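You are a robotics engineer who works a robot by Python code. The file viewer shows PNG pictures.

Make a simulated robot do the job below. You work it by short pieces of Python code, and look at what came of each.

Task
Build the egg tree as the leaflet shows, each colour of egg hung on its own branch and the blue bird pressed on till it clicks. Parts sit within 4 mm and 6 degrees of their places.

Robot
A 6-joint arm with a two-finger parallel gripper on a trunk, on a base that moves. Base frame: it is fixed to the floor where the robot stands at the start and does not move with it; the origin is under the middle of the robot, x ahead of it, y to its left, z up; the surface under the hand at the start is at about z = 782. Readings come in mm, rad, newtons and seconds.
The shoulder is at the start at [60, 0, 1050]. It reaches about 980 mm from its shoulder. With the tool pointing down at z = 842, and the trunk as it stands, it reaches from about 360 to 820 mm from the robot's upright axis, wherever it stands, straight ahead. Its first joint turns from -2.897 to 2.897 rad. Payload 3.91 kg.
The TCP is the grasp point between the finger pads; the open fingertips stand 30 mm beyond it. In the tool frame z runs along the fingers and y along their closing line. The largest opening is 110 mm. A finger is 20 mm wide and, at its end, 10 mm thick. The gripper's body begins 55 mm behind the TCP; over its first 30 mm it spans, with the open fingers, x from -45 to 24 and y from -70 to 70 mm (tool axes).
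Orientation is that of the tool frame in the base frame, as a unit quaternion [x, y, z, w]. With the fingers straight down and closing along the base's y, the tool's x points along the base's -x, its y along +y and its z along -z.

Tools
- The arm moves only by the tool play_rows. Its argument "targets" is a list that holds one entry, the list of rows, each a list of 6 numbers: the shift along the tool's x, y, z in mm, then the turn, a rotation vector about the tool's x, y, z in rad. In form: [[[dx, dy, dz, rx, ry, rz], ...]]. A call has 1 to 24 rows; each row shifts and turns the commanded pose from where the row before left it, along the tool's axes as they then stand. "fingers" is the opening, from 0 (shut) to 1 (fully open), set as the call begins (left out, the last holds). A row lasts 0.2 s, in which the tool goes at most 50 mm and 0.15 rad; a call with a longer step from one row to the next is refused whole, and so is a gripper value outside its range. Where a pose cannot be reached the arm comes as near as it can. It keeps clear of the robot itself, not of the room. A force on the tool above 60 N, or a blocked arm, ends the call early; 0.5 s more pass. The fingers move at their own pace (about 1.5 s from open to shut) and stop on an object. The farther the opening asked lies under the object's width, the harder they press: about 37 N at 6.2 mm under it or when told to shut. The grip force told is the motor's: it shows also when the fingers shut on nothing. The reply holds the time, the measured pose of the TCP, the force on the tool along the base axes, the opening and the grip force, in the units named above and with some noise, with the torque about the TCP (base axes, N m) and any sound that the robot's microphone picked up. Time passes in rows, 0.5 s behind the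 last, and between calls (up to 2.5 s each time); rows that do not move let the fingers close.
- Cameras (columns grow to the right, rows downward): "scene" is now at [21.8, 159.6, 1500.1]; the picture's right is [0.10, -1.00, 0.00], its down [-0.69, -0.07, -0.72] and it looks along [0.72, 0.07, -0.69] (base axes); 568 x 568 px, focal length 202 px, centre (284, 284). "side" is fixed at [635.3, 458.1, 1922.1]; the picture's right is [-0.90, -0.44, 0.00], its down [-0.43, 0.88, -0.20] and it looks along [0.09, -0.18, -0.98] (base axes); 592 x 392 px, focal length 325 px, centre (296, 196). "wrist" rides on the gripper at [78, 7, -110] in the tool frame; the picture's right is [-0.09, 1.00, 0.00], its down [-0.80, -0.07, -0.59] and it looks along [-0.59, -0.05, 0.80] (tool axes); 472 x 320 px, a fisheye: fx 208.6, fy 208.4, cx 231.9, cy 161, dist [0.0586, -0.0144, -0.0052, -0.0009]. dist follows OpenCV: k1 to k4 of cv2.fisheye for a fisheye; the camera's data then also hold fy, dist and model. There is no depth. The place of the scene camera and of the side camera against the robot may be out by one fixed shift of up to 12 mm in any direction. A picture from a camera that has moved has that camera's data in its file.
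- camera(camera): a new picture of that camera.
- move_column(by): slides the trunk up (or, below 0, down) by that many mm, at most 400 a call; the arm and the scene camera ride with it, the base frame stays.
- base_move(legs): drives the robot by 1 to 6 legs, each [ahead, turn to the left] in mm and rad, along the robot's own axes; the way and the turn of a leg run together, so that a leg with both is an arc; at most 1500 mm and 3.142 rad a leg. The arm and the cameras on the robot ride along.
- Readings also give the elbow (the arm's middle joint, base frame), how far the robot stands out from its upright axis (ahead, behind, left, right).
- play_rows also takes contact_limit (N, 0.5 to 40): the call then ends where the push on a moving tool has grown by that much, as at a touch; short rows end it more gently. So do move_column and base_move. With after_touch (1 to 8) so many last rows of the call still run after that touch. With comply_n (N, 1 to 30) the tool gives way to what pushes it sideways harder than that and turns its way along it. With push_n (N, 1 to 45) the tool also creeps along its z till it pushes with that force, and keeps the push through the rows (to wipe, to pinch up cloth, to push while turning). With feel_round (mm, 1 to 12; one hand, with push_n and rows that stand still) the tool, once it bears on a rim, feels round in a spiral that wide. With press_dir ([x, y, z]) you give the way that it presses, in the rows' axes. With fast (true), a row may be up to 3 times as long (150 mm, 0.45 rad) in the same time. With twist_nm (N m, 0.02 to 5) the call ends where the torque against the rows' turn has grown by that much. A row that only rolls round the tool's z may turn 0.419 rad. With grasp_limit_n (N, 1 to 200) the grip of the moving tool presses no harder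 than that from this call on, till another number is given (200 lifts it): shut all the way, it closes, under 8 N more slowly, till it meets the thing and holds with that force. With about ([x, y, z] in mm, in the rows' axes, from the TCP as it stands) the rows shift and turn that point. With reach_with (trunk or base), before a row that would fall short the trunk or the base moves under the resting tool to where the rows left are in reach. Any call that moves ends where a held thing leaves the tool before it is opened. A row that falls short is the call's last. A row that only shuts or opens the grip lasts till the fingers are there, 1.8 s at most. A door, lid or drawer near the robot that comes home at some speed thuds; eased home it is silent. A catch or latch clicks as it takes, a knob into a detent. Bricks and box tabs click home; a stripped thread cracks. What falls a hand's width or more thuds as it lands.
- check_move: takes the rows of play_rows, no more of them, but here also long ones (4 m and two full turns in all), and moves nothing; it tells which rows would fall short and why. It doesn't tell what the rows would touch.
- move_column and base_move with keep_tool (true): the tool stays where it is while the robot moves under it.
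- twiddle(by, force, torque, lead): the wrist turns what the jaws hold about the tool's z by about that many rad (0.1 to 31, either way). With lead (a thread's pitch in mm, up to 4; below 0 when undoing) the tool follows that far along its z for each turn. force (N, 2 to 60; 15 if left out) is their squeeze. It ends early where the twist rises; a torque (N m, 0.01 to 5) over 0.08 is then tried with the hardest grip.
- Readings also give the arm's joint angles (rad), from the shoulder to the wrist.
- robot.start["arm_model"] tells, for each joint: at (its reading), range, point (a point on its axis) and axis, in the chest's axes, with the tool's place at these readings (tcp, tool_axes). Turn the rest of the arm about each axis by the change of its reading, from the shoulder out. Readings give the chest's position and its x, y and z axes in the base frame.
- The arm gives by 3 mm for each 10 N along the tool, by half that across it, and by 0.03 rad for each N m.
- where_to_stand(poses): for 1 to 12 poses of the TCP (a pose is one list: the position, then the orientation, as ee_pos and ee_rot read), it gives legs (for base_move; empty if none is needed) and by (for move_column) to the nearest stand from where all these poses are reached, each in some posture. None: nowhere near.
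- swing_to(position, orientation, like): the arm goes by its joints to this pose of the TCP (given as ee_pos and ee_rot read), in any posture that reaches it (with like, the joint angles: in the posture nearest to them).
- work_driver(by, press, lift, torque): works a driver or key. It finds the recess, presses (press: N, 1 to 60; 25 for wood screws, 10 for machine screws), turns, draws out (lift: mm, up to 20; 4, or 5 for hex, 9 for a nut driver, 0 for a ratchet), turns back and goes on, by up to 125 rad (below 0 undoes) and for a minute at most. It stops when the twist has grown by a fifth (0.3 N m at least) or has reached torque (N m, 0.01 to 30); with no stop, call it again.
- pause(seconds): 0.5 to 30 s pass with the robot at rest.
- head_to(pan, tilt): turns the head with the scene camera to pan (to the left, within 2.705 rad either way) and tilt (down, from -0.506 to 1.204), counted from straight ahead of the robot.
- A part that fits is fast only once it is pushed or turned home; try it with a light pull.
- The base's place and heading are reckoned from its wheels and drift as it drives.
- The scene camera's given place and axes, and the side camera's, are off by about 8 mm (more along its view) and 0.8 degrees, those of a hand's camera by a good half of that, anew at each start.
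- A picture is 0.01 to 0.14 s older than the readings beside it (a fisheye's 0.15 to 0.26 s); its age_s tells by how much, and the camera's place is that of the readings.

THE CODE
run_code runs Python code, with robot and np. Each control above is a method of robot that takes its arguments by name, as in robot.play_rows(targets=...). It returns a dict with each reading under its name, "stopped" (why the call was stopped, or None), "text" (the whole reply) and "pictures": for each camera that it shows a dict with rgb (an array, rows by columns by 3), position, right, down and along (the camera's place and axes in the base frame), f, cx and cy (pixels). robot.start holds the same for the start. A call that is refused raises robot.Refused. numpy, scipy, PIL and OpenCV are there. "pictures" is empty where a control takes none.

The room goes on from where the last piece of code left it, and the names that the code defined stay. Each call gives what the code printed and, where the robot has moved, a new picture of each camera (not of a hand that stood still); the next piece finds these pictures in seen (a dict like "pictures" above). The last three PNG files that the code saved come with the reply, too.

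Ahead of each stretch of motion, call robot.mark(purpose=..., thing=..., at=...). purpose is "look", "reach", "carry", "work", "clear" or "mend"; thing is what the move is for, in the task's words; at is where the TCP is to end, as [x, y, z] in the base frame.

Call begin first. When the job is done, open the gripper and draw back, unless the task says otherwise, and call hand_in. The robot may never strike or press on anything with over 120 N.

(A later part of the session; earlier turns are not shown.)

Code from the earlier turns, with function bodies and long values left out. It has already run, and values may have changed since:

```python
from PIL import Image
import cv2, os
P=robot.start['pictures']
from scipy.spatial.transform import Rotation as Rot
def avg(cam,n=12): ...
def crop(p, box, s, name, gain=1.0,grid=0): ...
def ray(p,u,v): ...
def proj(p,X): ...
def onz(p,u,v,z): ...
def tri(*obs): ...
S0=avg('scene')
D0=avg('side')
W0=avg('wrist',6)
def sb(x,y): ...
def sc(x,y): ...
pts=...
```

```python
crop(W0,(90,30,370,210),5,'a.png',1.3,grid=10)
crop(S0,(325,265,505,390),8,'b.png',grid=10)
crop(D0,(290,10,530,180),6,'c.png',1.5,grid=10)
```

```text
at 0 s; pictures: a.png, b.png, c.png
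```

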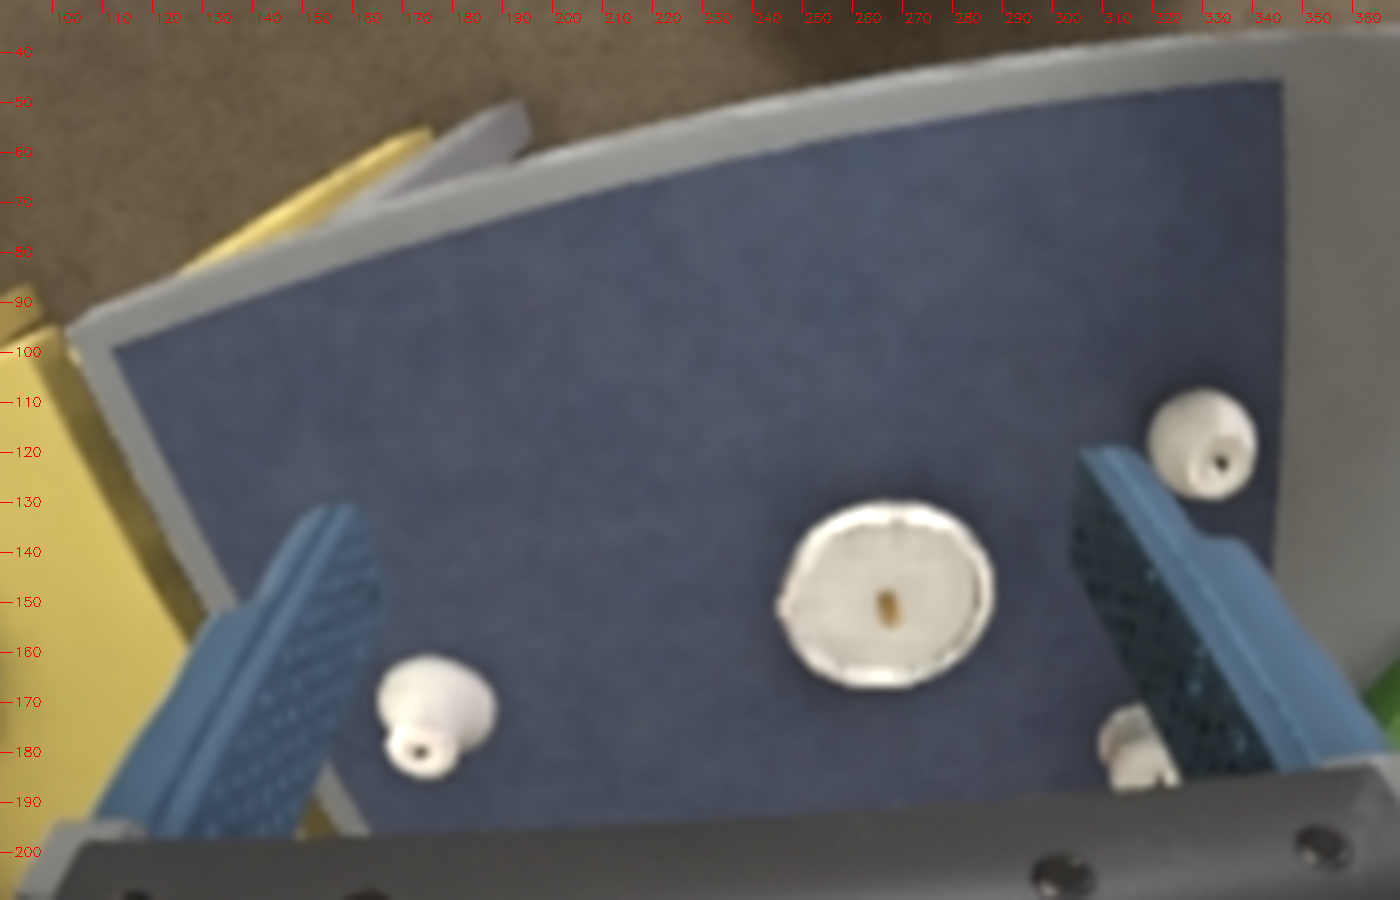

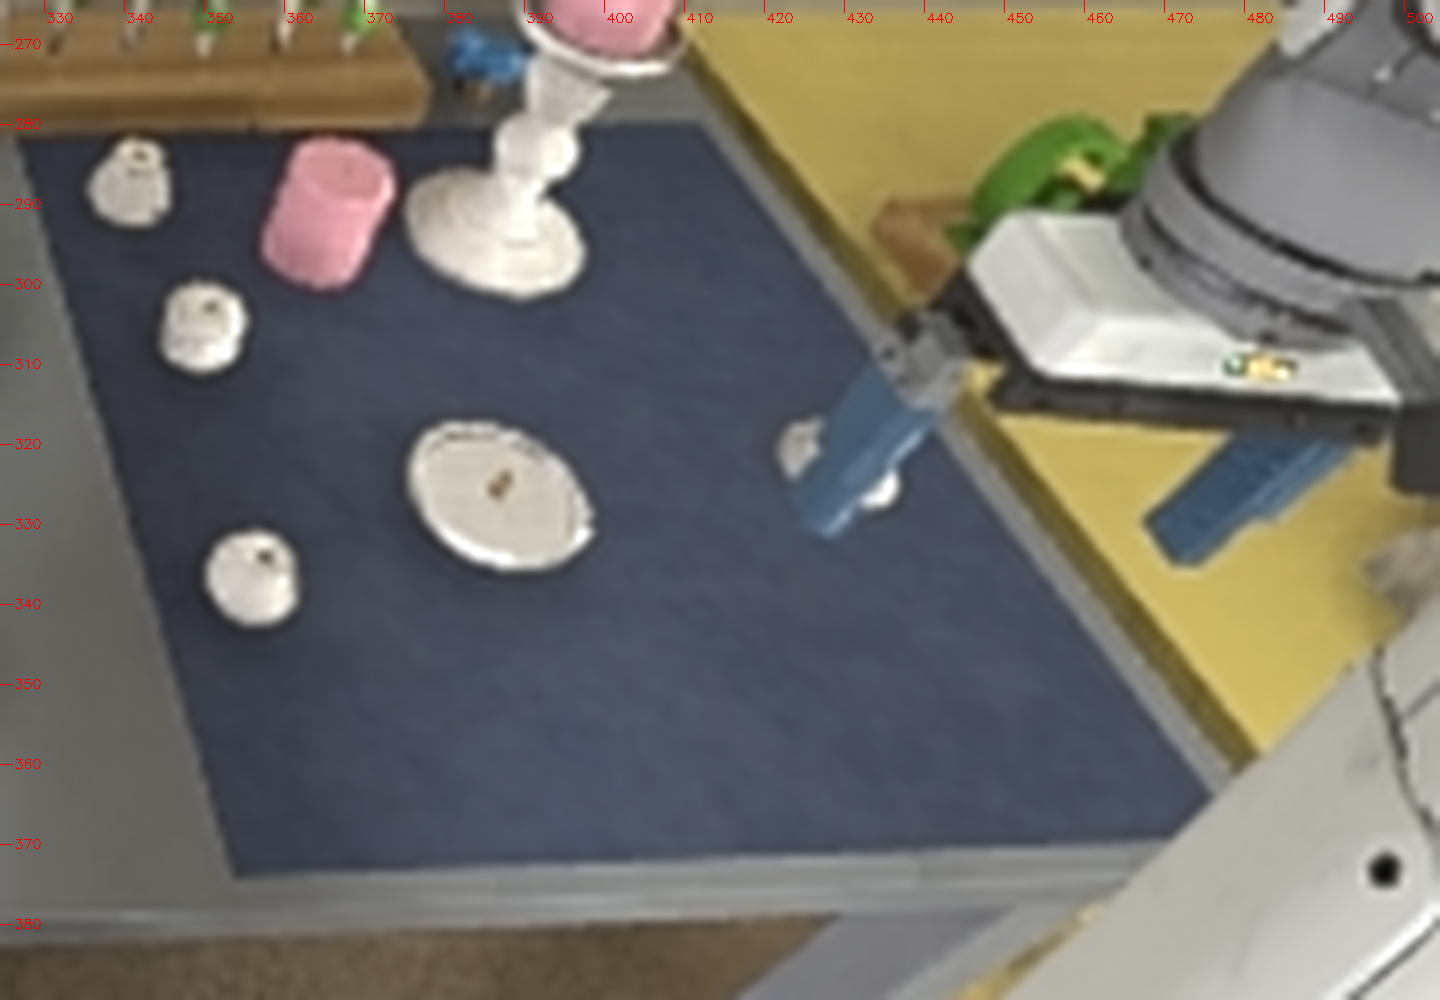

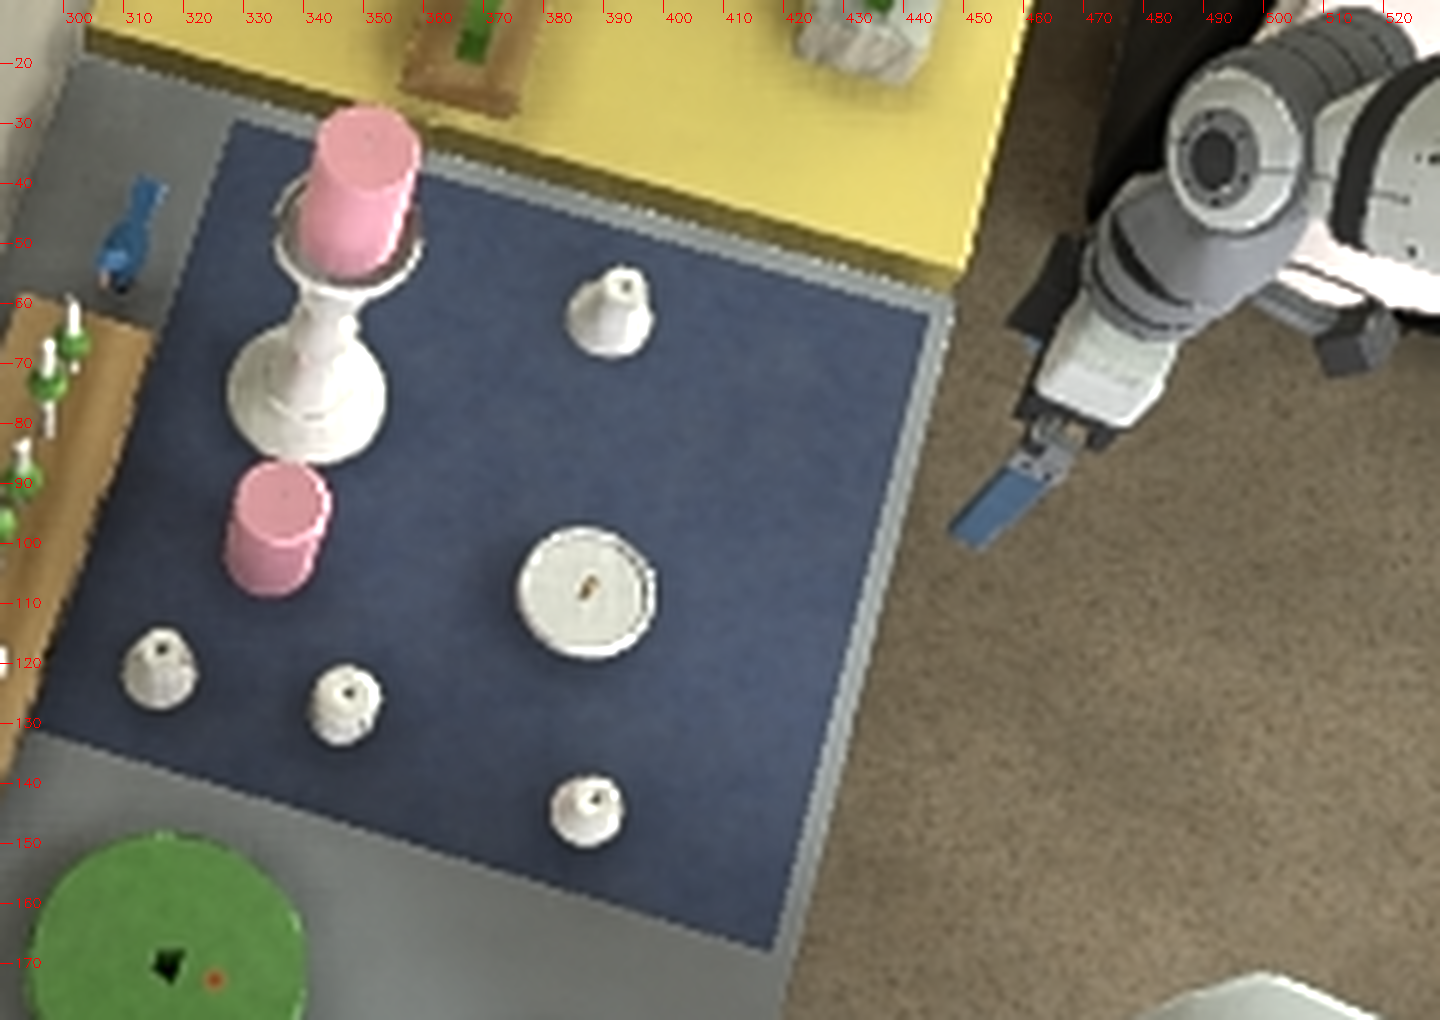

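```python
from scipy.optimize import least_squares
def cv(x0,y0,s): return lambda x,y:(x0+x/s-0.5,y0+y/s-0.5)
wa=cv(90,30,5); wc=cv(330,40,6); s1=cv(325,265,8); s2=cv(280,205,10); s3=cv(245,255,10); d1=cv(290,10,6); d2=cv(250,30,8); d3=cv(220,170,10)
st=robot.start
Re0=Rot.from_quat(st['ee_rot']).as_matrix(); pe0=np.array(st['ee_pos'])
print(st['ee_pos'],st['ee_rot'])
for X in [(10,55,30),(-10,55,30),(10,-55,30),(-10,-55,30),(10,65,30),(-10,65,30),(10,-65,30)]:
    Xw=pe0+Re0@X
    print(X,(proj(W0,Xw)+.5-[90,30])*5,(proj(S0,Xw)+.5-[325,265])*8,(proj(D0,Xw)+.5-[290,10])*6)
obs0={
'matNL':{'W':wa(1283,79),'S':s1(234,879),'D':d1(773,952)},
'matNR':{'W':wa(110,347),'D':d1(930,317)},
'matFR':{'S':s1(703,123),'D':d1(234,119)},
'v1':{'W':wa(1221,462),'S':s1(265,556),'D':d1(595,798)},
'v2':{'W':wa(1160,782),'S':s1(211,307),'D':d1(349,692)},
'v3':{'S':s1(140,155),'D':d1(162,649)},
'v4':{'W':wa(420,751),'D':d1(626,286)},
'pin':{'W':wa(888,608),'S':s1(501,485),'D':d1(588,588)},
'hole':{'W':wc(341,866),'S':s2(256,910),'D':d2(545,1125)},
'dot':{'W':wc(357,818),'S':s2(261,955),'D':d2(606,1146)},
'spb':{'W':wc(477,327),'S':s3(636,905),'D':(382,196.5)},
'spt':{'W':wc(720,492),'S':s3(675,712),'D':(393.5,188)},
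'eb':{'W':wc(450,1012),'S':s3(330,207),'D':d3(476,211)},
'ep':{'W':wc(530,985),'S':s3(211,208),'D':d3(420,375)},
'eo':{'W':wc(603,956),'D':d3(362,540)},
'ek':{'W':wc(668,930),'D':d3(302,711)},
'ey':{'W':wc(728,906),'D':d3(243,886)},
'toppin':{'S':s2(519,78),'D':d2(207,422)},
'b2':{'S':s2(635,575),'D':d2(316,538)},'b3':{'S':s2(715,620),'D':d2(350,480)},'b4':{'S':s2(826,575),'D':d2(383,352)},'b5':{'S':s2(903,618),'D':d2(417,298)},
'candle':{'S':s2(885,812),'D':d2(700,500)},
}
def corr(p,x):
    q=dict(p); M=np.stack([p['right'],p['down'],p['along']],1)
    q['position']=np.array(p['position'])+M@x[:3]
    M2=M@Rot.from_rotvec(x[3:6]).as_matrix()
    q['right'],q['down'],q['along']=M2.T
    return q
C0={'W':W0,'S':S0,'D':D0}
names=list(obs0)
X0=np.array([tri(*[(C0[c],*uv) for c,uv in obs0[n].items()])[0] for n in names])
fix=[('S',s1(1143,522),(-10,-55,30)),('S',s1(1178,567),(10,-55,30)),('S',s1(790,497),(-10,65,30)),('S',s1(818,537),(10,65,30)),('D',d1(948,530),(-10,65,30)),('D',d1(975,549),(10,65,30)),
('W',wa(1082,452),(10,55,30)),('W',wa(1070,565),(-10,55,30)),('W',wa(355,505),(10,-55,30))]
def res(x,zs=1e3):
    C={c:corr(C0[c],x[6*i:6*i+6]) for i,c in enumerate('WSD')}
    X=x[18:].reshape(-1,3); r=[]
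    for n,Xi in zip(names,X):
        for c,uv in obs0[n].items(): r+=list((proj(C[c],Xi)-uv)/0.4)
    for c,uv,Xt in fix: r+=list((proj(C[c],pe0+Re0@Xt)-uv)/(2.0 if c=='W' else 0.8))
    r+=list(x[0:3]/3)+list(x[3:6]/0.006)+list(x[6:9]/9)+list(x[9:12]/0.011)+list(x[12:15]/9)+list(x[15:18]/0.011)
    r+=[(X[0,2]-X[1,2])/0.5,(X[0,2]-X[2,2])/0.5,(X[0,2]-782)/zs]
    return np.array(r)
for zs in (1e3,2):
    sol=least_squares(res,np.r_[np.zeros(18),X0.ravel()],args=(zs,),x_scale='jac')
    print('cost',sol.cost,sol.x[:18].reshape(3,6))
    for n,Xi in zip(names,sol.x[18:].reshape(-1,3)): print(n,Xi.round(1))
    if zs>100: sol0=sol
```

```text
[406.6, -271.0, 1045.5] [0.0, 1.0, 0.0, 0.0]
(10, 55, 30) [1067.492  443.176] [820.773 486.4  ] [1046.347  517.587]
(-10, 55, 30) [1056.255  555.974] [798.231 440.965] [1009.161  501.73 ]
(10, -55, 30) [352.945 499.481] [1145.933  511.755] [1119.714  342.657]
(-10, -55, 30) [384.808 605.528] [1115.082  465.095] [1083.14   327.426]
(10, 65, 30) [1129.307  440.704] [791.644 484.129] [1039.528  533.844]
(-10, 65, 30) [1114.629  552.533] [769.836 438.803] [1002.287  517.928]
(10, -65, 30) [295.253 506.259] [1175.93   514.094] [1126.238  327.1  ]
cost 15.763188697149468 [[-1.5   -0.93   0.337 -0.     0.003 -0.001]
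 [-1.008 -5.222 18.101  0.008  0.007 -0.012]
 [ 6.191 -0.431 -9.399  0.002  0.013  0.002]]
matNL [361.3 -60.3 781.2]
matNR [ 426.6 -517.2  781.2]
matFR [ 903.8 -447.8  781.2]
v1 [501.4 -86.4 819. ]
v2 [664.5 -83.4 820.2]
v3 [778.  -55.3 826.5]
v4 [ 617.4 -419.2  816.9]
pin [ 559.6 -214.6  816.2]
hole [690.3 120.4 815.3]
dot [661.9 117.2 815.1]
spb [444.  103.2 802.6]
spt [443.3 101.2 928. ]
eb [819.2 265.4 815.6]
ep [810.  326.2 816.6]
eo [800.7 386.9 816.7]
ek [792.  447.7 816.7]
ey [782.4 508.2 818.2]
toppin [ 880.3   42.3 1133.4]
b2 [893.4 -63.  873. ]
b3 [ 899.7 -110.9  843.3]
b4 [ 907.3 -160.7  870.8]
b5 [ 912.4 -208.8  843.4]
candle [ 750.  -166.2  853.4]
cost 15.78787800091172 [[-1.493 -0.904  0.285 -0.     0.003 -0.   ]
 [-0.724 -5.136 18.386  0.009  0.007 -0.012]
 [ 6.443 -0.735 -8.761  0.002  0.014  0.002]]
matNL [361.3 -60.3 781.7]
matNR [ 426.5 -516.8  781.7]
matFR [ 903.3 -447.5  781.7]
v1 [501.2 -86.4 819.4]
v2 [664.2 -83.5 820.5]
v3 [777.6 -55.3 826.9]
v4 [ 617.2 -419.   817.2]
pin [ 559.4 -214.5  816.6]
hole [690.  120.2 815.7]
dot [661.7 117.  815.5]
spb [443.9 103.  803. ]
spt [443.2 101.  928.3]
eb [818.8 265.1 816. ]
ep [809.6 325.8 817. ]
eo [800.3 386.4 817.2]
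ek [791.6 447.2 817.2]
ey [782.1 507.6 818.7]
toppin [ 879.9   42.1 1133.5]
b2 [893.  -63.1 873.4]
b3 [ 899.2 -110.9  843.7]
b4 [ 906.8 -160.7  871.2]
b5 [ 911.9 -208.7  843.8]
candle [ 749.6 -166.2  853.7]
at 0 s; pictures: none, as the robot has not moved
```

```python
xW,xS,xD=sol.x[:18].reshape(3,6)
Sc=corr(S0,xS); Dc=corr(D0,xD); Wc=corr(W0,xW)
crop(D0,(380,100,592,340),5,'a.png',1.8,grid=20)
crop(S0,(100,330,500,568),3,'b.png',1.1,grid=20)
crop(D0,(255,215,365,392),7,'c.png',1.1,grid=10)
print('leaflet',tri((Sc,252,260),(Dc,311,224.5)),tri((Sc,259,334),(Dc,349,242)),tri((Sc,130.5,269),(Dc,279,388)))
print('back edge',onz(Dc,303,19,782),onz(Dc,186,341,782),'front',onz(Dc,448,59,782),onz(Dc,369,390,782))
print('candle top',tri((Sc,406,255),(Dc,351,34)))
print('bin',[onz(Dc,*uv,150) for uv in [(420,190),(463,207),(470,292),(400,268)]])
print('chest',[onz(Dc,*uv,850) for uv in [(478,178),(449,256),(545,301)]],[onz(Sc,*uv,850) for uv in [(265,430),(380,433)]])
print('bird',tri((Sc,*s2(1036,655)),(Dc,*d2(472,187))),'goblet',tri((Sc,*s2(162,656)),(Dc,*d2(138,1058))))
for k,(a,b) in pts.items():
    print(k,tri((Sc,*s2(*a)),(Dc,*d2(*b))))
```

```text
leaflet (array([ 628.854,  335.776, 1043.792]), [1.1, 1.1]) (array([482.442, 299.184, 785.904]), [0.4, 0.4]) (array([ 526.451,  738.375, 1045.589]), [0.1, 0.1])
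back edge [1016.786 -444.48   782.   ] [833.883 828.654 782.   ] front [ 419.425 -536.19   782.   ] [232.389 702.821 782.   ]
candle top (array([ 775.202, -277.326, 1016.702]), [1.4, 1.4])
bin [array([ 157.493, -229.346,  150.   ]), array([ -95.359, -244.151,  150.   ]), array([-284.42 ,  172.493,  150.   ]), array([ 97.83 , 219.428, 150.   ])]
chest [array([177.003, -88.175, 850.   ]), array([175.488, 206.235, 850.   ]), array([-152.961,  204.994,  850.   ])] [array([157.415, 215.463, 850.   ]), array([181.973, -84.336, 850.   ])]
bird (array([ 919.848, -287.429,  820.42 ]), [0.6, 0.6]) goblet (array([865.88 , 173.691, 819.721]), [1.0, 1.0])
hole (array([690.032, 120.259, 815.777]), [0.4, 0.4])
dot (array([661.478, 117.355, 816.486]), [0.4, 0.4])
top pin (array([ 879.916,   41.965, 1133.499]), [0.3, 0.3])
trunk base (array([879.162,  40.387, 816.968]), [0.5, 0.5])
b1 (array([884.688, -13.194, 871.898]), [0.4, 0.4])
b2 (array([892.878, -63.007, 873.352]), [0.3, 0.3])
b3 (array([ 899.134, -110.852,  843.646]), [0.1, 0.1])
b4 (array([ 906.766, -160.82 ,  871.277]), [0.5, 0.5])
b5 (array([ 911.866, -208.802,  843.846]), [0.4, 0.4])
b4top (array([ 908.098, -162.817,  905.656]), [1.3, 1.3])
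b4bot (array([ 904.839, -162.524,  816.597]), [0.9, 0.9])
b5top (array([ 914.98 , -211.462,  876.97 ]), [1.5, 1.5])
birdhead (array([ 919.848, -287.429,  820.42 ]), [0.6, 0.6])
goblet (array([865.88 , 173.691, 819.721]), [1.0, 1.0])
vase (array([777.786, -55.931, 825.859]), [0.3, 0.3])
pinkc (array([ 749.579, -166.013,  853.532]), [1.0, 1.0])
upsock_near (array([ 846.732,   57.066, 1053.521]), [0.4, 0.4])
upsock_far (array([ 906.803,   65.334, 1073.012]), [0.7, 0.7])
low_near (array([843.017,  40.466, 926.479]), [3.3, 3.3])
at 0 s; pictures: a.png, b.png, c.png
```

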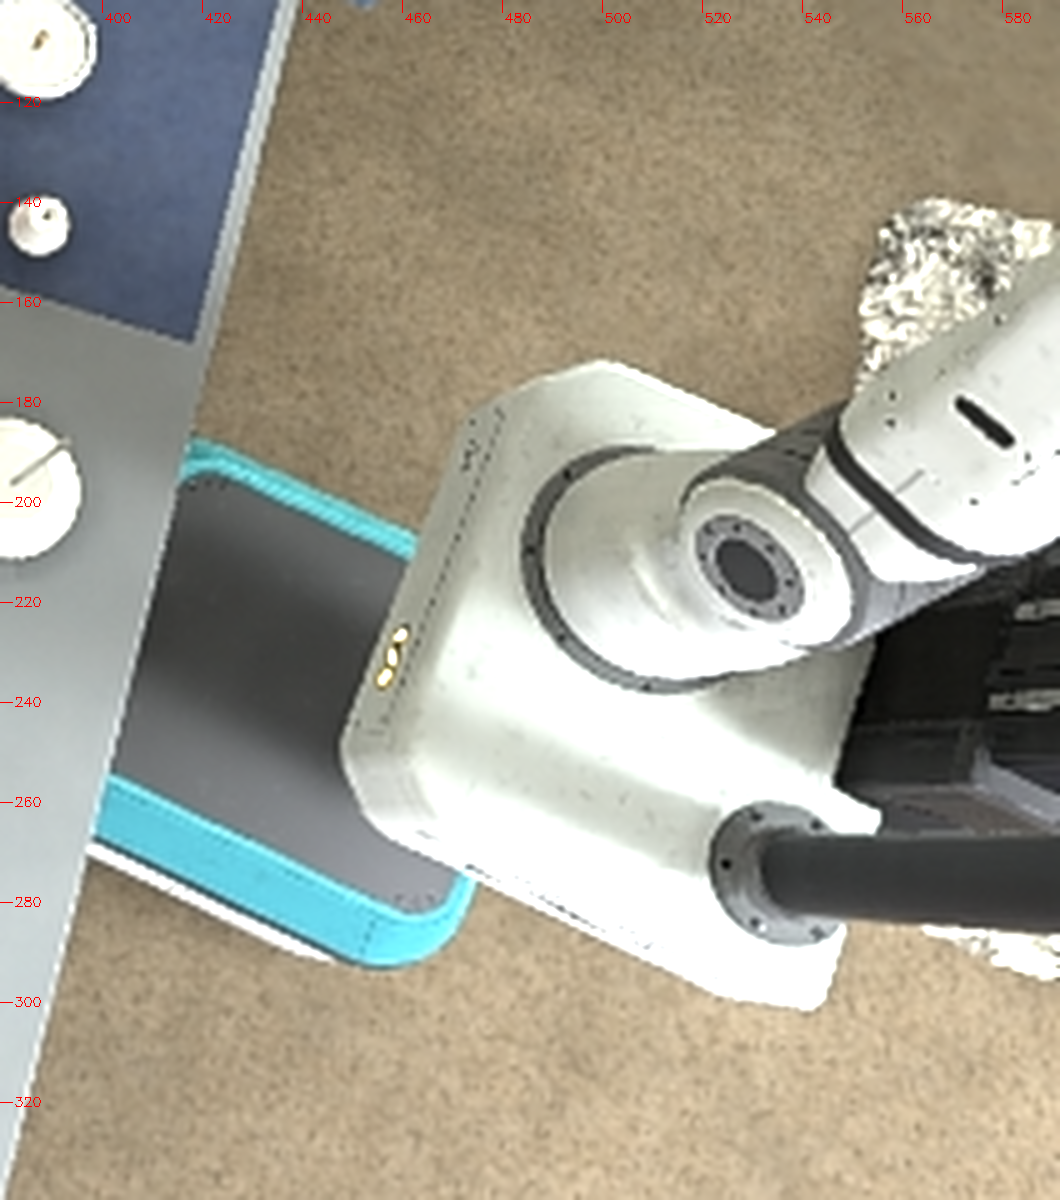

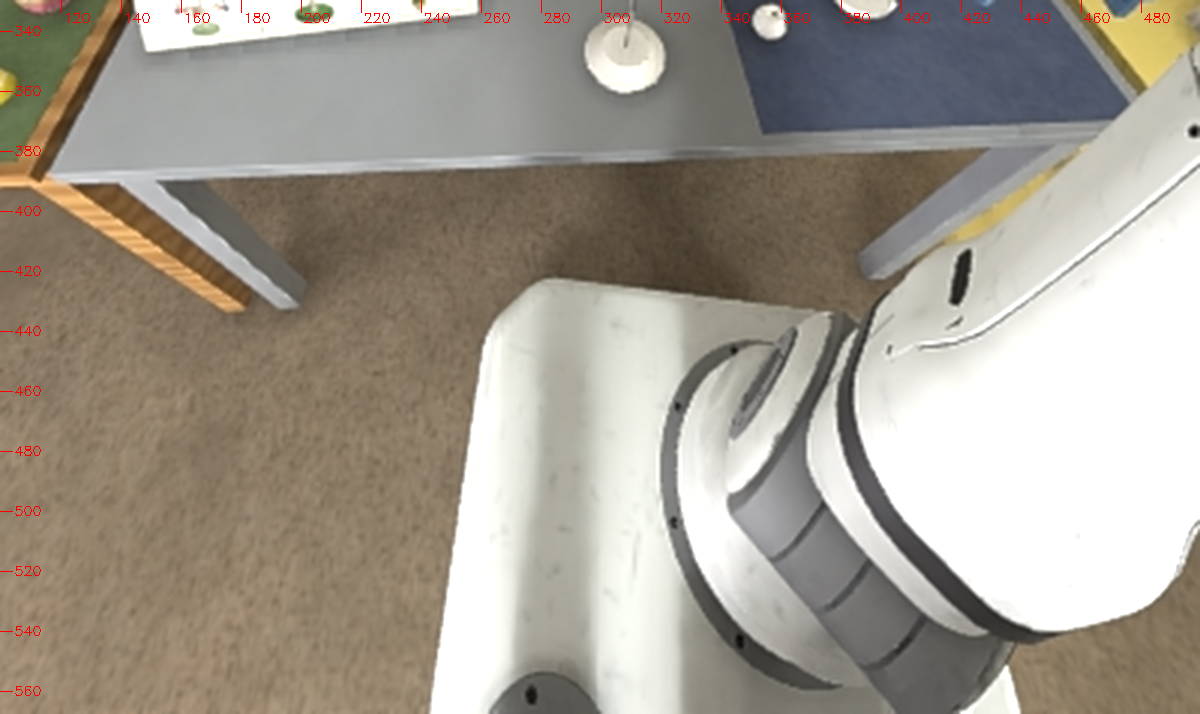

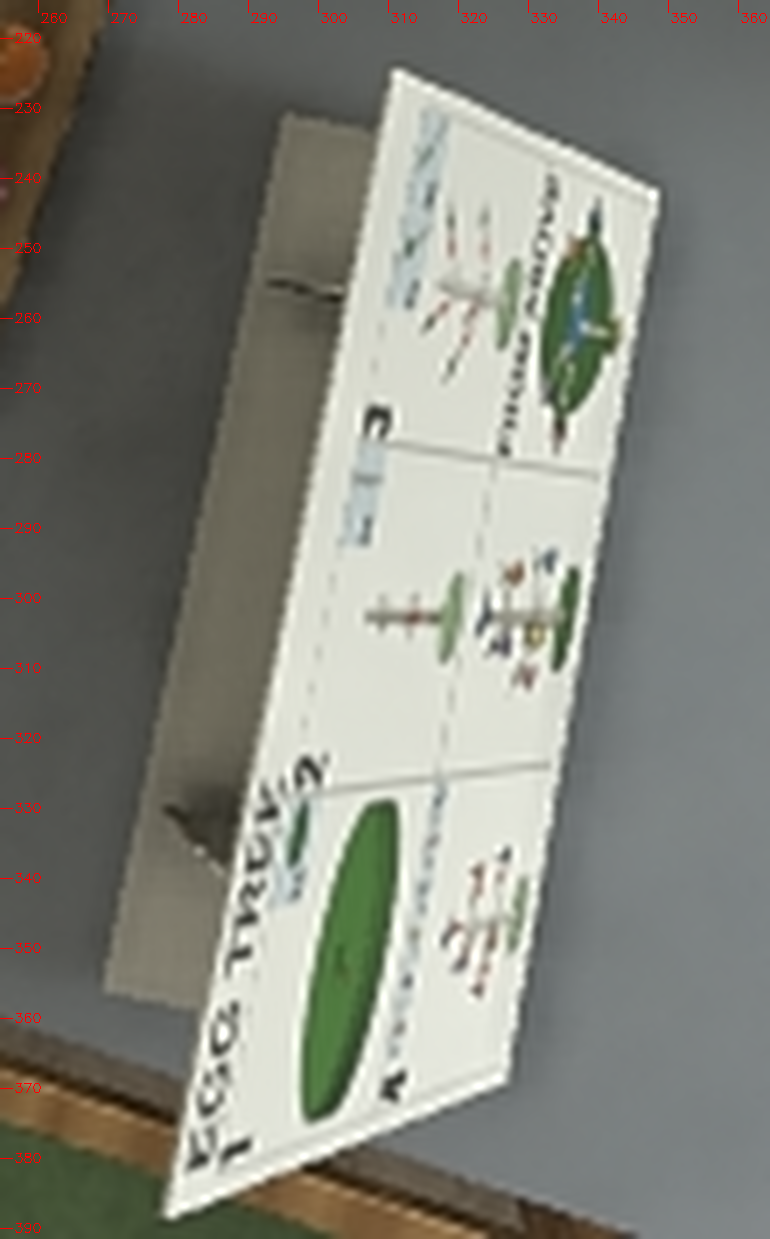

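```python
def Rz(a): return Rot.from_rotvec([0,0,a]).as_matrix()
def Ry(a): return Rot.from_rotvec([0,a,0]).as_matrix()
def Rx(a): return Rot.from_rotvec([a,0,0]).as_matrix()
def unit(v): v=np.array(v,float); return v/np.linalg.norm(v)
rad=np.radians; deg=np.degrees
QL=np.array([[-2.862,2.862],[-1.466,2.059],[0.035,2.565],[-2.862,2.862],[-2.007,2.007],[-3.0,3.0]])
def fk(q,stand):
    c,h=stand; R0=Rz(h); S=np.array(c)+R0@[60,0,0]
    R1=R0@Rz(-q[0]); R2=R1@Ry(q[1]); E=S+R2@[37.8,0,400]
    R3=R2@Ry(q[2]); W=E+R3@[-37.8,0,370]
    R4=R3@Rz(q[3]); R5=R4@Ry(q[4]); R6=R5@Rz(q[5])
    return dict(S=S,E=E,W=W,R3=R3,R4=R4,R=R6,p=W+R6@[0,0,205])
def ik(p,R,stand,flip=False):
    c,h=stand; R0=Rz(h); S=np.array(c)+R0@[60,0,0]
    W=R0.T@(np.array(p)-R@[0,0,205]-S)
    q0=-np.arctan2(W[1],W[0]); r=np.hypot(W[0],W[1]); D=np.hypot(r,W[2])
    L1=np.hypot(37.8,400);L2=np.hypot(37.8,370)
    if D>L1+L2-1: return None
    a=np.arccos(np.clip((L1*L1+D*D-L2*L2)/(2*L1*D),-1,1)); b=np.pi-np.arccos(np.clip((L1*L1+L2*L2-D*D)/(2*L1*L2),-1,1))
    q1=np.arctan2(r,W[2])-a-np.arctan2(37.8,400); q2=b+np.arctan2(37.8,400)+np.arctan2(37.8,370)
    M=(R0@Rz(-q0)@Ry(q1+q2)).T@R
    q4=np.arccos(np.clip(M[2,2],-1,1)); q3=np.arctan2(M[1,2],M[0,2]); q5=np.arctan2(M[2,1],-M[2,0])
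    if flip:
        q4=-q4; q3=(q3+2*np.pi)%(2*np.pi)-np.pi; q5=(q5+2*np.pi)%(2*np.pi)-np.pi
    return np.array([q0,q1,q2,q3,q4,q5])
stand0=([0.7,0.3,1049.4],0.0)
q_st=np.array(st['joint angles'])[[0,1,3,4,5,6]]
print(fk(q_st,stand0)['p'],ik(pe0,Re0,stand0),q_st)
# robot shape: boxes (centre,R,half) and capsules (a,b,r)
def shapes(q,stand,gap=110):
    k=fk(q,stand); p,R=k['p'],k['R']; T=lambda v:p+R@np.array(v,float)
    B={'rail':(T([-10,0,-70]),R,np.array([35,72,15])),'body':(T([0,0,-105]),R,np.array([36,68,30])),'cam':(T([86,7,-120]),R,np.array([24,22,24])),
       'brk':(T([55,5,-140]),R,np.array([35,14,12]))}
    for s,n in((1,'fl'),(-1,'fr')):
        B[n]=(T([0,s*(gap/2+5),10]),R,np.array([10,5,20])); B[n+'2']=(T([0,s*(gap/2+8),-32]),R,np.array([11,8,23]))
    C={'fl6':(T([0,0,-150]),k['W'],46),'w5':(k['W']+k['R4']@[0,-25,0],k['W']+k['R4']@[0,25,0],50),
       'fore':(k['W'],k['W']+k['R3']@[0,0,-370],48),'up':(k['S'],k['E'],62)}
    return B,C
def overlay(p,B,C,box,s,name,gain=1):
    a=crop(p,box,s,None,gain); P=lambda X:tuple(((proj(p,X)+.5-box[:2])*s).astype(int))
    import itertools
    for c,R,h in B.values():
        cs=list(itertools.product((-1,1),repeat=3))
        for i in cs:
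            for j in cs:
                if sum(x!=y for x,y in zip(i,j))==1: cv2.line(a,P(c+R@(h*i)),P(c+R@(h*j)),(255,0,0),1)
    for A,Bb,r in C.values():
        for t in np.linspace(0,1,5):
            c=A+(Bb-A)*t; d=unit(c-p['position']); e1=unit(np.cross(d,[0.1,0.3,1])); e2=np.cross(d,e1)
            cv2.polylines(a,[np.array([P(c+r*(np.cos(u)*e1+np.sin(u)*e2)) for u in np.linspace(0,6.283,30)],np.int32)],True,(0,255,0),1)
    Image.fromarray(a).save(name)
B,C=shapes(q_st,stand0)
overlay(Dc,B,C,(430,0,592,120),7,'a.png',1.5); overlay(Sc,B,C,(410,200,568,350),7,'b.png')
print([onz(Dc,255+x/7,215+y/7,785) for x,y in [(284,113),(267,283),(165,808),(104,988)]])
```

```text
[ 406.547 -270.895 1045.072] [ 0.665  0.199  1.99   0.     0.953 -0.665] [ 0.665  0.199  1.991  0.     0.951 -0.665]
[array([667.121, 346.979, 785.   ]), array([638.027, 426.354, 785.   ]), array([574.607, 667.045, 785.   ]), array([565.077, 749.876, 785.   ])]
at 0 s; pictures: a.png, b.png
```

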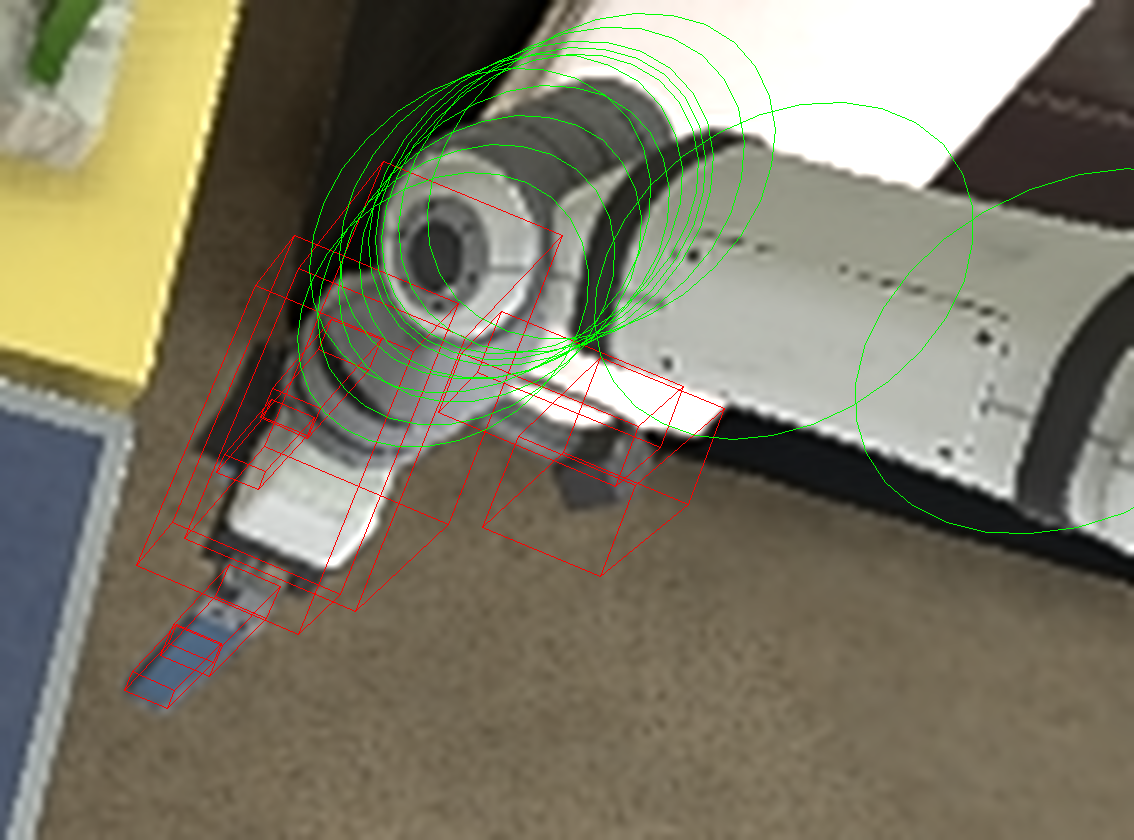

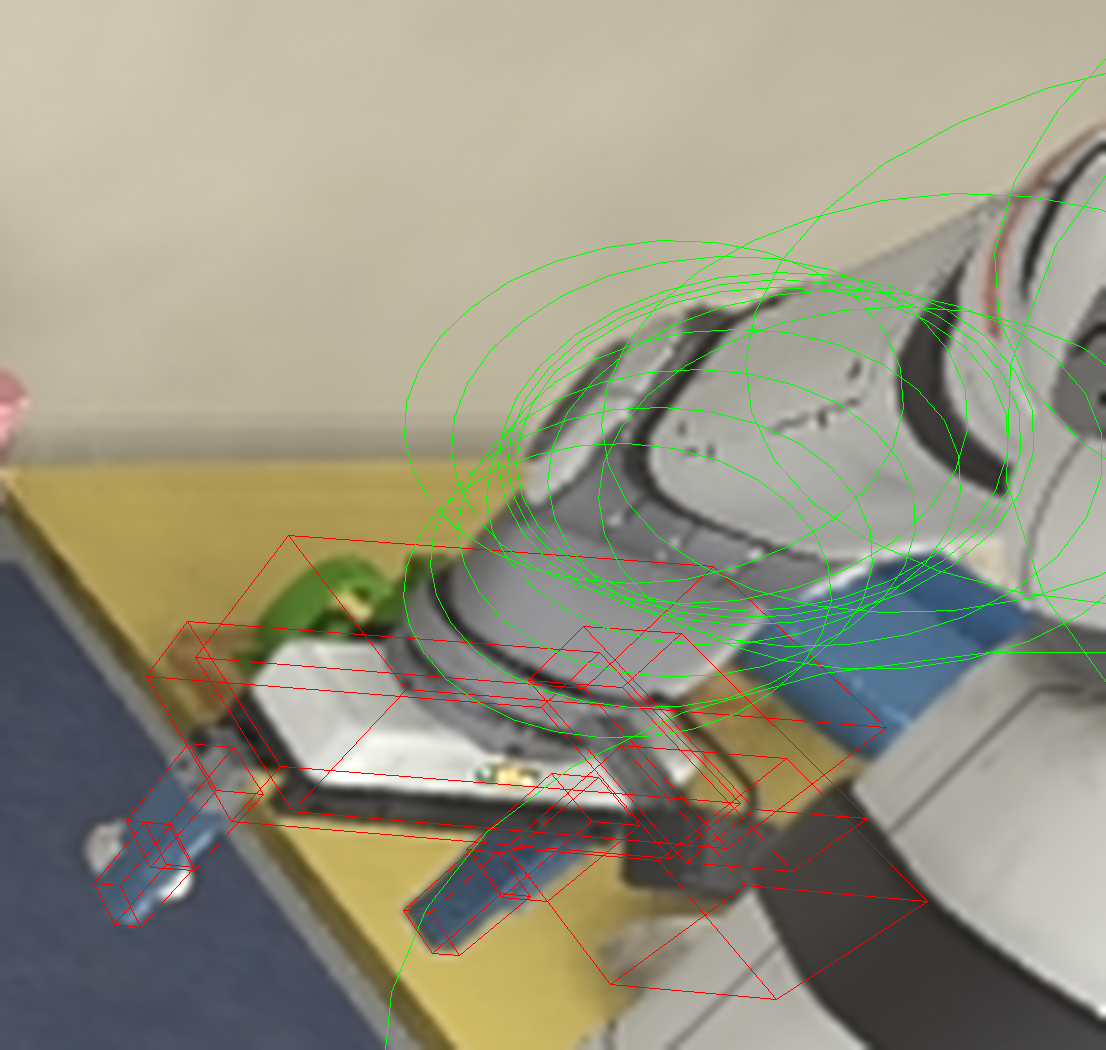

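```python
TH=rad(8.3); O=np.array([690,120.2,0]); RT=Rz(TH)
def tw(u,v,z): return O+RT@np.array([u,v,z],float)
def seg(a,b,r,step=6):
    a=np.array(a,float);b=np.array(b,float);n=max(2,int(np.linalg.norm(b-a)/step)+1)
    return np.c_[np.linspace(a,b,n),np.full(n,r)]
def quad(a,b,c,r,step=12):
    a,b,c=[np.array(v,float) for v in (a,b,c)]
    return np.vstack([seg(a+(c-a)*t,b+(c-a)*t,r,step) for t in np.linspace(0,1,int(np.linalg.norm(c-a)/step)+2)])
def hv(h,e=0): return np.array([np.cos(h)*np.cos(e),np.sin(h)*np.cos(e),np.sin(e)])
OB={}
OB['leaflet']=np.vstack([quad([629,336,1044],[526,738,1045],[482,299,786],3),seg([638,426,785],[590,415,1010],3),seg([575,667,785],[528,655,1010],3),seg([667,347,785],[565,750,785],3)])
OB['spike']=np.vstack([seg([443,101,800],[443,101,928],6),[[443,101,760,60]]])
OB['candle']=np.vstack([seg([775,-277,790],[775,-277,985],42),seg([750,-166,790],[750,-166,835],33),[[778,-55,805,26],[664,-83,800,25],[866,174,805,26]]])
OB['disc']=np.vstack([seg(tw(0,0,799),tw(66*np.cos(a),66*np.sin(a),799),18,12) for a in np.linspace(0,6.28,30)])
OB['rack']=quad(tw(143,-80,808),tw(143,-385,808),tw(207,-80,808),10)
OB['tray']=quad(tw(120,100,790),tw(120,395,790),tw(178,100,790),7)
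EG={'blue':[819,265,817],'purple':[809.6,325.8,817],'orange':[800.3,386.4,817],'pink':[791.6,447.2,817],'yellow':[782,507.6,817]}
for k,v in EG.items(): OB['e'+k]=np.array([v+[21],[v[0],v[1],858,14]],float)
BR={1:[884.7,-13.2,906],2:[892.9,-63,906],3:[899.1,-110.9,877],4:[906.8,-160.8,906],5:[912.5,-209.5,877]}
for k,v in BR.items(): OB['b%d'%k]=np.vstack([seg([v[0],v[1],817],v,4),[[v[0],v[1],v[2]-34,11]]])
OB['bird']=seg([920,-285,812],[927,-335,812],13)
SK={'front':(180,30,932,89),'left':(90,30,926,89),'right':(-90,30,926,89),'ul':(57,42,1053,60),'ur':(-57,42,1073,60)}
def tree(c,h):
    c=np.array([c[0],c[1],0.]);L=[seg(c+[0,0,817],c+[0,0,1122],14)]
    for k,(a,e,z,l) in SK.items():
        m=c+37*hv(h+rad(a))+[0,0,z]; L.append(seg(m-30*hv(h+rad(a),rad(e)),m-4*hv(h+rad(a),rad(e)),9))
    return np.vstack(L)
OB['trunk_rack']=tree([880,41],TH+np.pi/2); OB['trunk']=tree(O,TH)
def sock(k):
    a,e,z,l=SK[k]; return O+37*hv(TH+rad(a))+[0,0,z], hv(TH+rad(a),rad(e)), l
for k in SK:
    m,o,l=sock(k); OB['B'+k]=np.vstack([seg(m,m+o*l,4),[list(m+o*(l-34))+[11]]])
    t=m+o*(l-20); OB['H'+k]=np.array([list(t-[0,0,46])+[22],list(t-[0,0,6])+[13]])
def shapes(q,stand,gap=110):
    k=fk(q,stand); p,R=k['p'],k['R']; T=lambda v:p+R@np.array(v,float)
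    B={'rail':(T([-10.5,0,-70]),R,np.array([34.5,70,15])),'body':(T([0,0,-97]),R,np.array([28,66,13])),'cam':(T([85,7,-119]),R,np.array([20,17,20])),
       'brk':(T([55,5,-132]),R,np.array([35,14,10]))}
    for s,n in((1,'fl'),(-1,'fr')):
        B[n]=(T([0,s*(gap/2+5),10]),R,np.array([10,5,20])); B[n+'2']=(T([0,s*(gap/2+7.5),-32]),R,np.array([10,7.5,23]))
    C={'fl6':(T([0,0,-135]),k['W'],44),'w5':(k['W']+k['R4']@[0,-22,0],k['W']+k['R4']@[0,22,0],44),
       'fore':(k['W'],k['W']+k['R3']@[0,0,-370],46),'up':(k['S'],k['E'],62)}
    return B,C
def clear(q,stand,gap,keys,nofinger=()):
    B,C=shapes(q,stand,gap); best=(1e9,None)
    for k in keys:
        P=OB[k]
        for n,(c,R,h) in B.items():
            if k in nofinger and n[0]=='f': continue
            d=np.abs((P[:,:3]-c)@R)-h; d=(np.linalg.norm(np.maximum(d,0),axis=1)+np.minimum(d.max(1),0)-P[:,3]).min()
            if d<best[0]: best=(d,k+'/'+n)
        for n,(a,b,r) in C.items():
            t=np.clip((P[:,:3]-a)@(b-a)/((b-a)@(b-a)),0,1); d=(np.linalg.norm(P[:,:3]-a-t[:,None]*(b-a),axis=1)-r-P[:,3]).min()
            if d<best[0]: best=(d,k+'/'+n)
    for nm,nv,off in(('wall',RT[:,0],243+O@RT[:,0]),('table',np.array([0,0,-1.]),-782)):
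        for n,(c,R,h) in B.items():
            if nm in nofinger and n[0]=='f': continue
            d=off-(c@nv+np.abs(nv@R)@h)
            if d<best[0]: best=(d,nm+'/'+n)
        for n,(a,b,r) in C.items():
            d=off-max(a@nv,b@nv)-r
            if d<best[0]: best=(d,nm+'/'+n)
    return round(float(best[0]),1),best[1]
RD=np.diag([-1.,1,-1])
def ori(head,tilt): # degrees, heading in table frame, tilt from straight down
    return Rz(TH+rad(head))@Ry(-rad(tilt))@RD
def ev(p,R,stand,gap,keys,nof=()):
    q=ik(p,R,stand)
    if q is None: return (-99,'reach',0)
    m=min((q-QL[:,0]).min(),(QL[:,1]-q).min())
    if m<0.05: return (-98,'lim',0)
    return clear(q,stand,gap,keys,nof)+(round(float(q[4]),2),)
FIX=['leaflet','spike','candle','disc','rack','tray','bird']
ALLB=['B'+k for k in SK]
for stand in [([120,0,1184],0),([150,70,1184],0.3),([190,40,1184],0.15)]:
    print('stand',stand)
    for k in EG:
        for tilt in (20,35,50):
            keys=FIX+['trunk']+ALLB
            print(k,tilt,[ (h,)+ev(np.array(EG[k])+[0,0,3]-ori(h,tilt)[:,2]*20,ori(h,tilt),stand,50,keys,('tray','table'))[:2] for h in (-60,-30,0,30,60)])
```

```text
stand ([120, 0, 1184], 0)
blue 20 [(-60, 25.5, 'wall/rail'), (-30, 28.8, 'Bul/fore'), (0, -3.4, 'Bul/fore'), (30, -40.5, 'Bul/fore'), (60, -25.8, 'Bul/fore')]
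blue 35 [(-60, 16.3, 'leaflet/fore'), (-30, 10.9, 'leaflet/fore'), (0, -18.6, 'Bleft/w5'), (30, -33.4, 'Bul/fore'), (60, -47.6, 'trunk/fore')]
blue 50 [(-60, -21.0, 'leaflet/fore'), (-30, -23.4, 'leaflet/fore'), (0, -98, 'lim'), (30, -98, 'lim'), (60, -52.1, 'trunk/fore')]
purple 20 [(-60, 26.0, 'wall/rail'), (-30, 31.8, 'leaflet/fore'), (0, 41.1, 'leaflet/fore'), (30, 15.2, 'Bul/fore'), (60, -12.0, 'Bul/fore')]
purple 35 [(-60, 8.7, 'leaflet/fore'), (-30, -13.1, 'leaflet/fore'), (0, 3.8, 'leaflet/fore'), (30, -11.5, 'Bleft/w5'), (60, -43.1, 'Bul/fore')]
purple 50 [(-60, -29.0, 'leaflet/fore'), (-30, -43.2, 'leaflet/fore'), (0, -6.8, 'leaflet/fore'), (30, -98, 'lim'), (60, -52.5, 'trunk/fore')]
orange 20 [(-60, 26.5, 'wall/rail'), (-30, 26.0, 'leaflet/fore'), (0, 21.8, 'leaflet/fore'), (30, 36.7, 'leaflet/fore'), (60, 26.5, 'wall/rail')]
orange 35 [(-60, -3.0, 'leaflet/fore'), (-30, -14.0, 'leaflet/fore'), (0, -25.3, 'leaflet/fore'), (30, 15.0, 'leaflet/fore'), (60, 3.6, 'Bul/fore')]
orange 50 [(-60, -48.2, 'leaflet/fore'), (-30, -45.7, 'leaflet/fore'), (0, -43.9, 'leaflet/fore'), (30, -98, 'lim'), (60, -12.8, 'Bul/fore')]
pink 20 [(-60, -99, 'reach'), (-30, 19.9, 'leaflet/fore'), (0, 20.3, 'leaflet/fore'), (30, 26.7, 'leaflet/fore'), (60, 26.3, 'wall/rail')]
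pink 35 [(-60, -99, 'reach'), (-30, -17.3, 'leaflet/fore'), (0, -24.5, 'leaflet/fore'), (30, -13.8, 'leaflet/fore'), (60, 33.0, 'leaflet/fore')]
pink 50 [(-60, -99, 'reach'), (-30, -46.9, 'leaflet/fore'), (0, -44.0, 'leaflet/fore'), (30, -98, 'lim'), (60, 13.7, 'Bleft/fore')]
yellow 20 [(-60, -99, 'reach'), (-30, -2.3, 'leaflet/fore'), (0, 13.6, 'leaflet/fore'), (30, 21.9, 'leaflet/fore'), (60, 27.1, 'wall/rail')]
yellow 35 [(-60, -99, 'reach'), (-30, -28.0, 'leaflet/fore'), (0, -25.7, 'leaflet/fore'), (30, -13.9, 'leaflet/fore'), (60, 11.4, 'leaflet/fore')]
yellow 50 [(-60, -99, 'reach'), (-30, -46.1, 'leaflet/fore'), (0, -45.0, 'leaflet/fore'), (30, -98, 'lim'), (60, -5.0, 'leaflet/fore')]
stand ([150, 70, 1184], 0.3)
blue 20 [(-60, 25.5, 'wall/rail'), (-30, 37.0, 'Bul/fore'), (0, 1.6, 'Bul/fore'), (30, -33.8, 'Bul/fore'), (60, -21.8, 'Bul/fore')]
blue 35 [(-60, 31.5, 'leaflet/fore'), (-30, 12.9, 'leaflet/fore'), (0, -98, 'lim'), (30, -38.0, 'Bul/fore'), (60, -29.2, 'trunk/fore')]
blue 50 [(-60, 2.7, 'leaflet/fore'), (-30, -28.4, 'leaflet/fore'), (0, -98, 'lim'), (30, -98, 'lim'), (60, -45.3, 'trunk/fore')]
purple 20 [(-60, 26.0, 'wall/rail'), (-30, 41.8, 'leaflet/fore'), (0, 42.7, 'leaflet/w5'), (30, 22.0, 'Bleft/cam'), (60, 1.1, 'Bul/fore')]
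purple 35 [(-60, 31.6, 'leaflet/fore'), (-30, -2.0, 'leaflet/fore'), (0, 3.9, 'leaflet/fore'), (30, -6.2, 'Bleft/w5'), (60, -46.1, 'Bul/fore')]
purple 50 [(-60, 1.2, 'leaflet/fore'), (-30, -40.9, 'leaflet/fore'), (0, -98, 'lim'), (30, -98, 'lim'), (60, -47.1, 'Bul/fore')]
orange 20 [(-60, 26.5, 'wall/rail'), (-30, 42.3, 'leaflet/fore'), (0, 33.9, 'leaflet/fore'), (30, 44.4, 'leaflet/fore'), (60, 26.5, 'wall/rail')]
orange 35 [(-60, 30.0, 'leaflet/fore'), (-30, 0.1, 'leaflet/fore'), (0, -16.1, 'leaflet/fore'), (30, 16.3, 'leaflet/fore'), (60, 10.0, 'Bul/fore')]
orange 50 [(-60, -3.0, 'leaflet/fore'), (-30, -39.2, 'leaflet/fore'), (0, -98, 'lim'), (30, -98, 'lim'), (60, -12.6, 'Bul/fore')]
pink 20 [(-60, 26.3, 'wall/rail'), (-30, 43.2, 'leaflet/fore'), (0, 30.6, 'leaflet/cam'), (30, 42.0, 'leaflet/fore'), (60, 26.3, 'wall/rail')]
pink 35 [(-60, 25.4, 'leaflet/fore'), (-30, 1.3, 'leaflet/fore'), (0, -12.9, 'leaflet/fore'), (30, -2.4, 'leaflet/fore'), (60, 37.7, 'wall/rail')]
pink 50 [(-60, -11.8, 'leaflet/fore'), (-30, -40.6, 'leaflet/fore'), (0, -45.9, 'leaflet/fore'), (30, -98, 'lim'), (60, 18.3, 'Bleft/w5')]
yellow 20 [(-60, 27.1, 'wall/rail'), (-30, 41.0, 'leaflet/fore'), (0, 36.5, 'leaflet/fore'), (30, 38.8, 'leaflet/cam'), (60, 27.1, 'wall/rail')]
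yellow 35 [(-60, 13.9, 'leaflet/fore'), (-30, 0.3, 'leaflet/fore'), (0, -11.3, 'leaflet/fore'), (30, -98, 'lim'), (60, 30.6, 'leaflet/fore')]
yellow 50 [(-60, -32.0, 'leaflet/fore'), (-30, -42.9, 'leaflet/fore'), (0, -46.7, 'leaflet/fore'), (30, -98, 'lim'), (60, 5.4, 'leaflet/fore')]
stand ([190, 40, 1184], 0.15)
blue 20 [(-60, 25.5, 'wall/rail'), (-30, 35.2, 'Bul/fore'), (0, -0.1, 'Bul/fore'), (30, -32.5, 'Bul/fore'), (60, -14.1, 'Bul/fore')]
blue 35 [(-60, 36.6, 'leaflet/fore'), (-30, 16.0, 'leaflet/fore'), (0, -98, 'lim'), (30, -42.6, 'Bul/fore'), (60, -19.0, 'trunk/fore')]
blue 50 [(-60, 8.0, 'leaflet/fore'), (-30, -26.0, 'leaflet/fore'), (0, -98, 'lim'), (30, -98, 'lim'), (60, -38.1, 'trunk/fore')]
purple 20 [(-60, 26.0, 'wall/rail'), (-30, 45.5, 'leaflet/fore'), (0, 41.0, 'leaflet/w5'), (30, 21.2, 'Bul/fore'), (60, 2.4, 'Bul/fore')]
purple 35 [(-60, 36.2, 'leaflet/fore'), (-30, 0.8, 'leaflet/fore'), (0, 6.1, 'leaflet/fore'), (30, -2.3, 'Bleft/w5'), (60, -44.0, 'Bul/fore')]
purple 50 [(-60, 5.6, 'leaflet/fore'), (-30, -37.9, 'leaflet/fore'), (0, -98, 'lim'), (30, -98, 'lim'), (60, -43.8, 'Bul/fore')]
orange 20 [(-60, 26.5, 'wall/rail'), (-30, 45.7, 'leaflet/fore'), (0, 36.9, 'leaflet/fore'), (30, 46.0, 'wall/rail'), (60, 26.5, 'wall/rail')]
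orange 35 [(-60, 34.3, 'leaflet/fore'), (-30, 2.8, 'leaflet/fore'), (0, -13.8, 'leaflet/fore'), (30, -98, 'lim'), (60, 7.5, 'Bul/fore')]
orange 50 [(-60, 0.8, 'leaflet/fore'), (-30, -36.9, 'leaflet/fore'), (0, -98, 'lim'), (30, -98, 'lim'), (60, -21.1, 'Bul/fore')]
pink 20 [(-60, 26.3, 'wall/rail'), (-30, 45.9, 'wall/rail'), (0, 30.6, 'leaflet/cam'), (30, 45.3, 'leaflet/fore'), (60, 26.3, 'wall/rail')]
pink 35 [(-60, 29.3, 'leaflet/fore'), (-30, 3.6, 'leaflet/fore'), (0, -10.8, 'leaflet/fore'), (30, -98, 'lim'), (60, 37.7, 'wall/rail')]
pink 50 [(-60, -8.4, 'leaflet/fore'), (-30, -37.9, 'leaflet/fore'), (0, -46.9, 'leaflet/fore'), (30, -98, 'lim'), (60, 19.2, 'Bleft/w5')]
yellow 20 [(-60, 27.1, 'wall/rail'), (-30, 44.1, 'leaflet/fore'), (0, 39.1, 'leaflet/fore'), (30, 38.8, 'leaflet/cam'), (60, 27.1, 'wall/rail')]
yellow 35 [(-60, 16.6, 'leaflet/fore'), (-30, 2.0, 'leaflet/fore'), (0, -9.7, 'leaflet/fore'), (30, -98, 'lim'), (60, 35.2, 'leaflet/fore')]
yellow 50 [(-60, -33.1, 'leaflet/fore'), (-30, -41.0, 'leaflet/fore'), (0, -43.9, 'leaflet/fore'), (30, -98, 'lim'), (60, 11.6, 'leaflet/fore')]
at 0 s; pictures: none, as the robot has not moved
```

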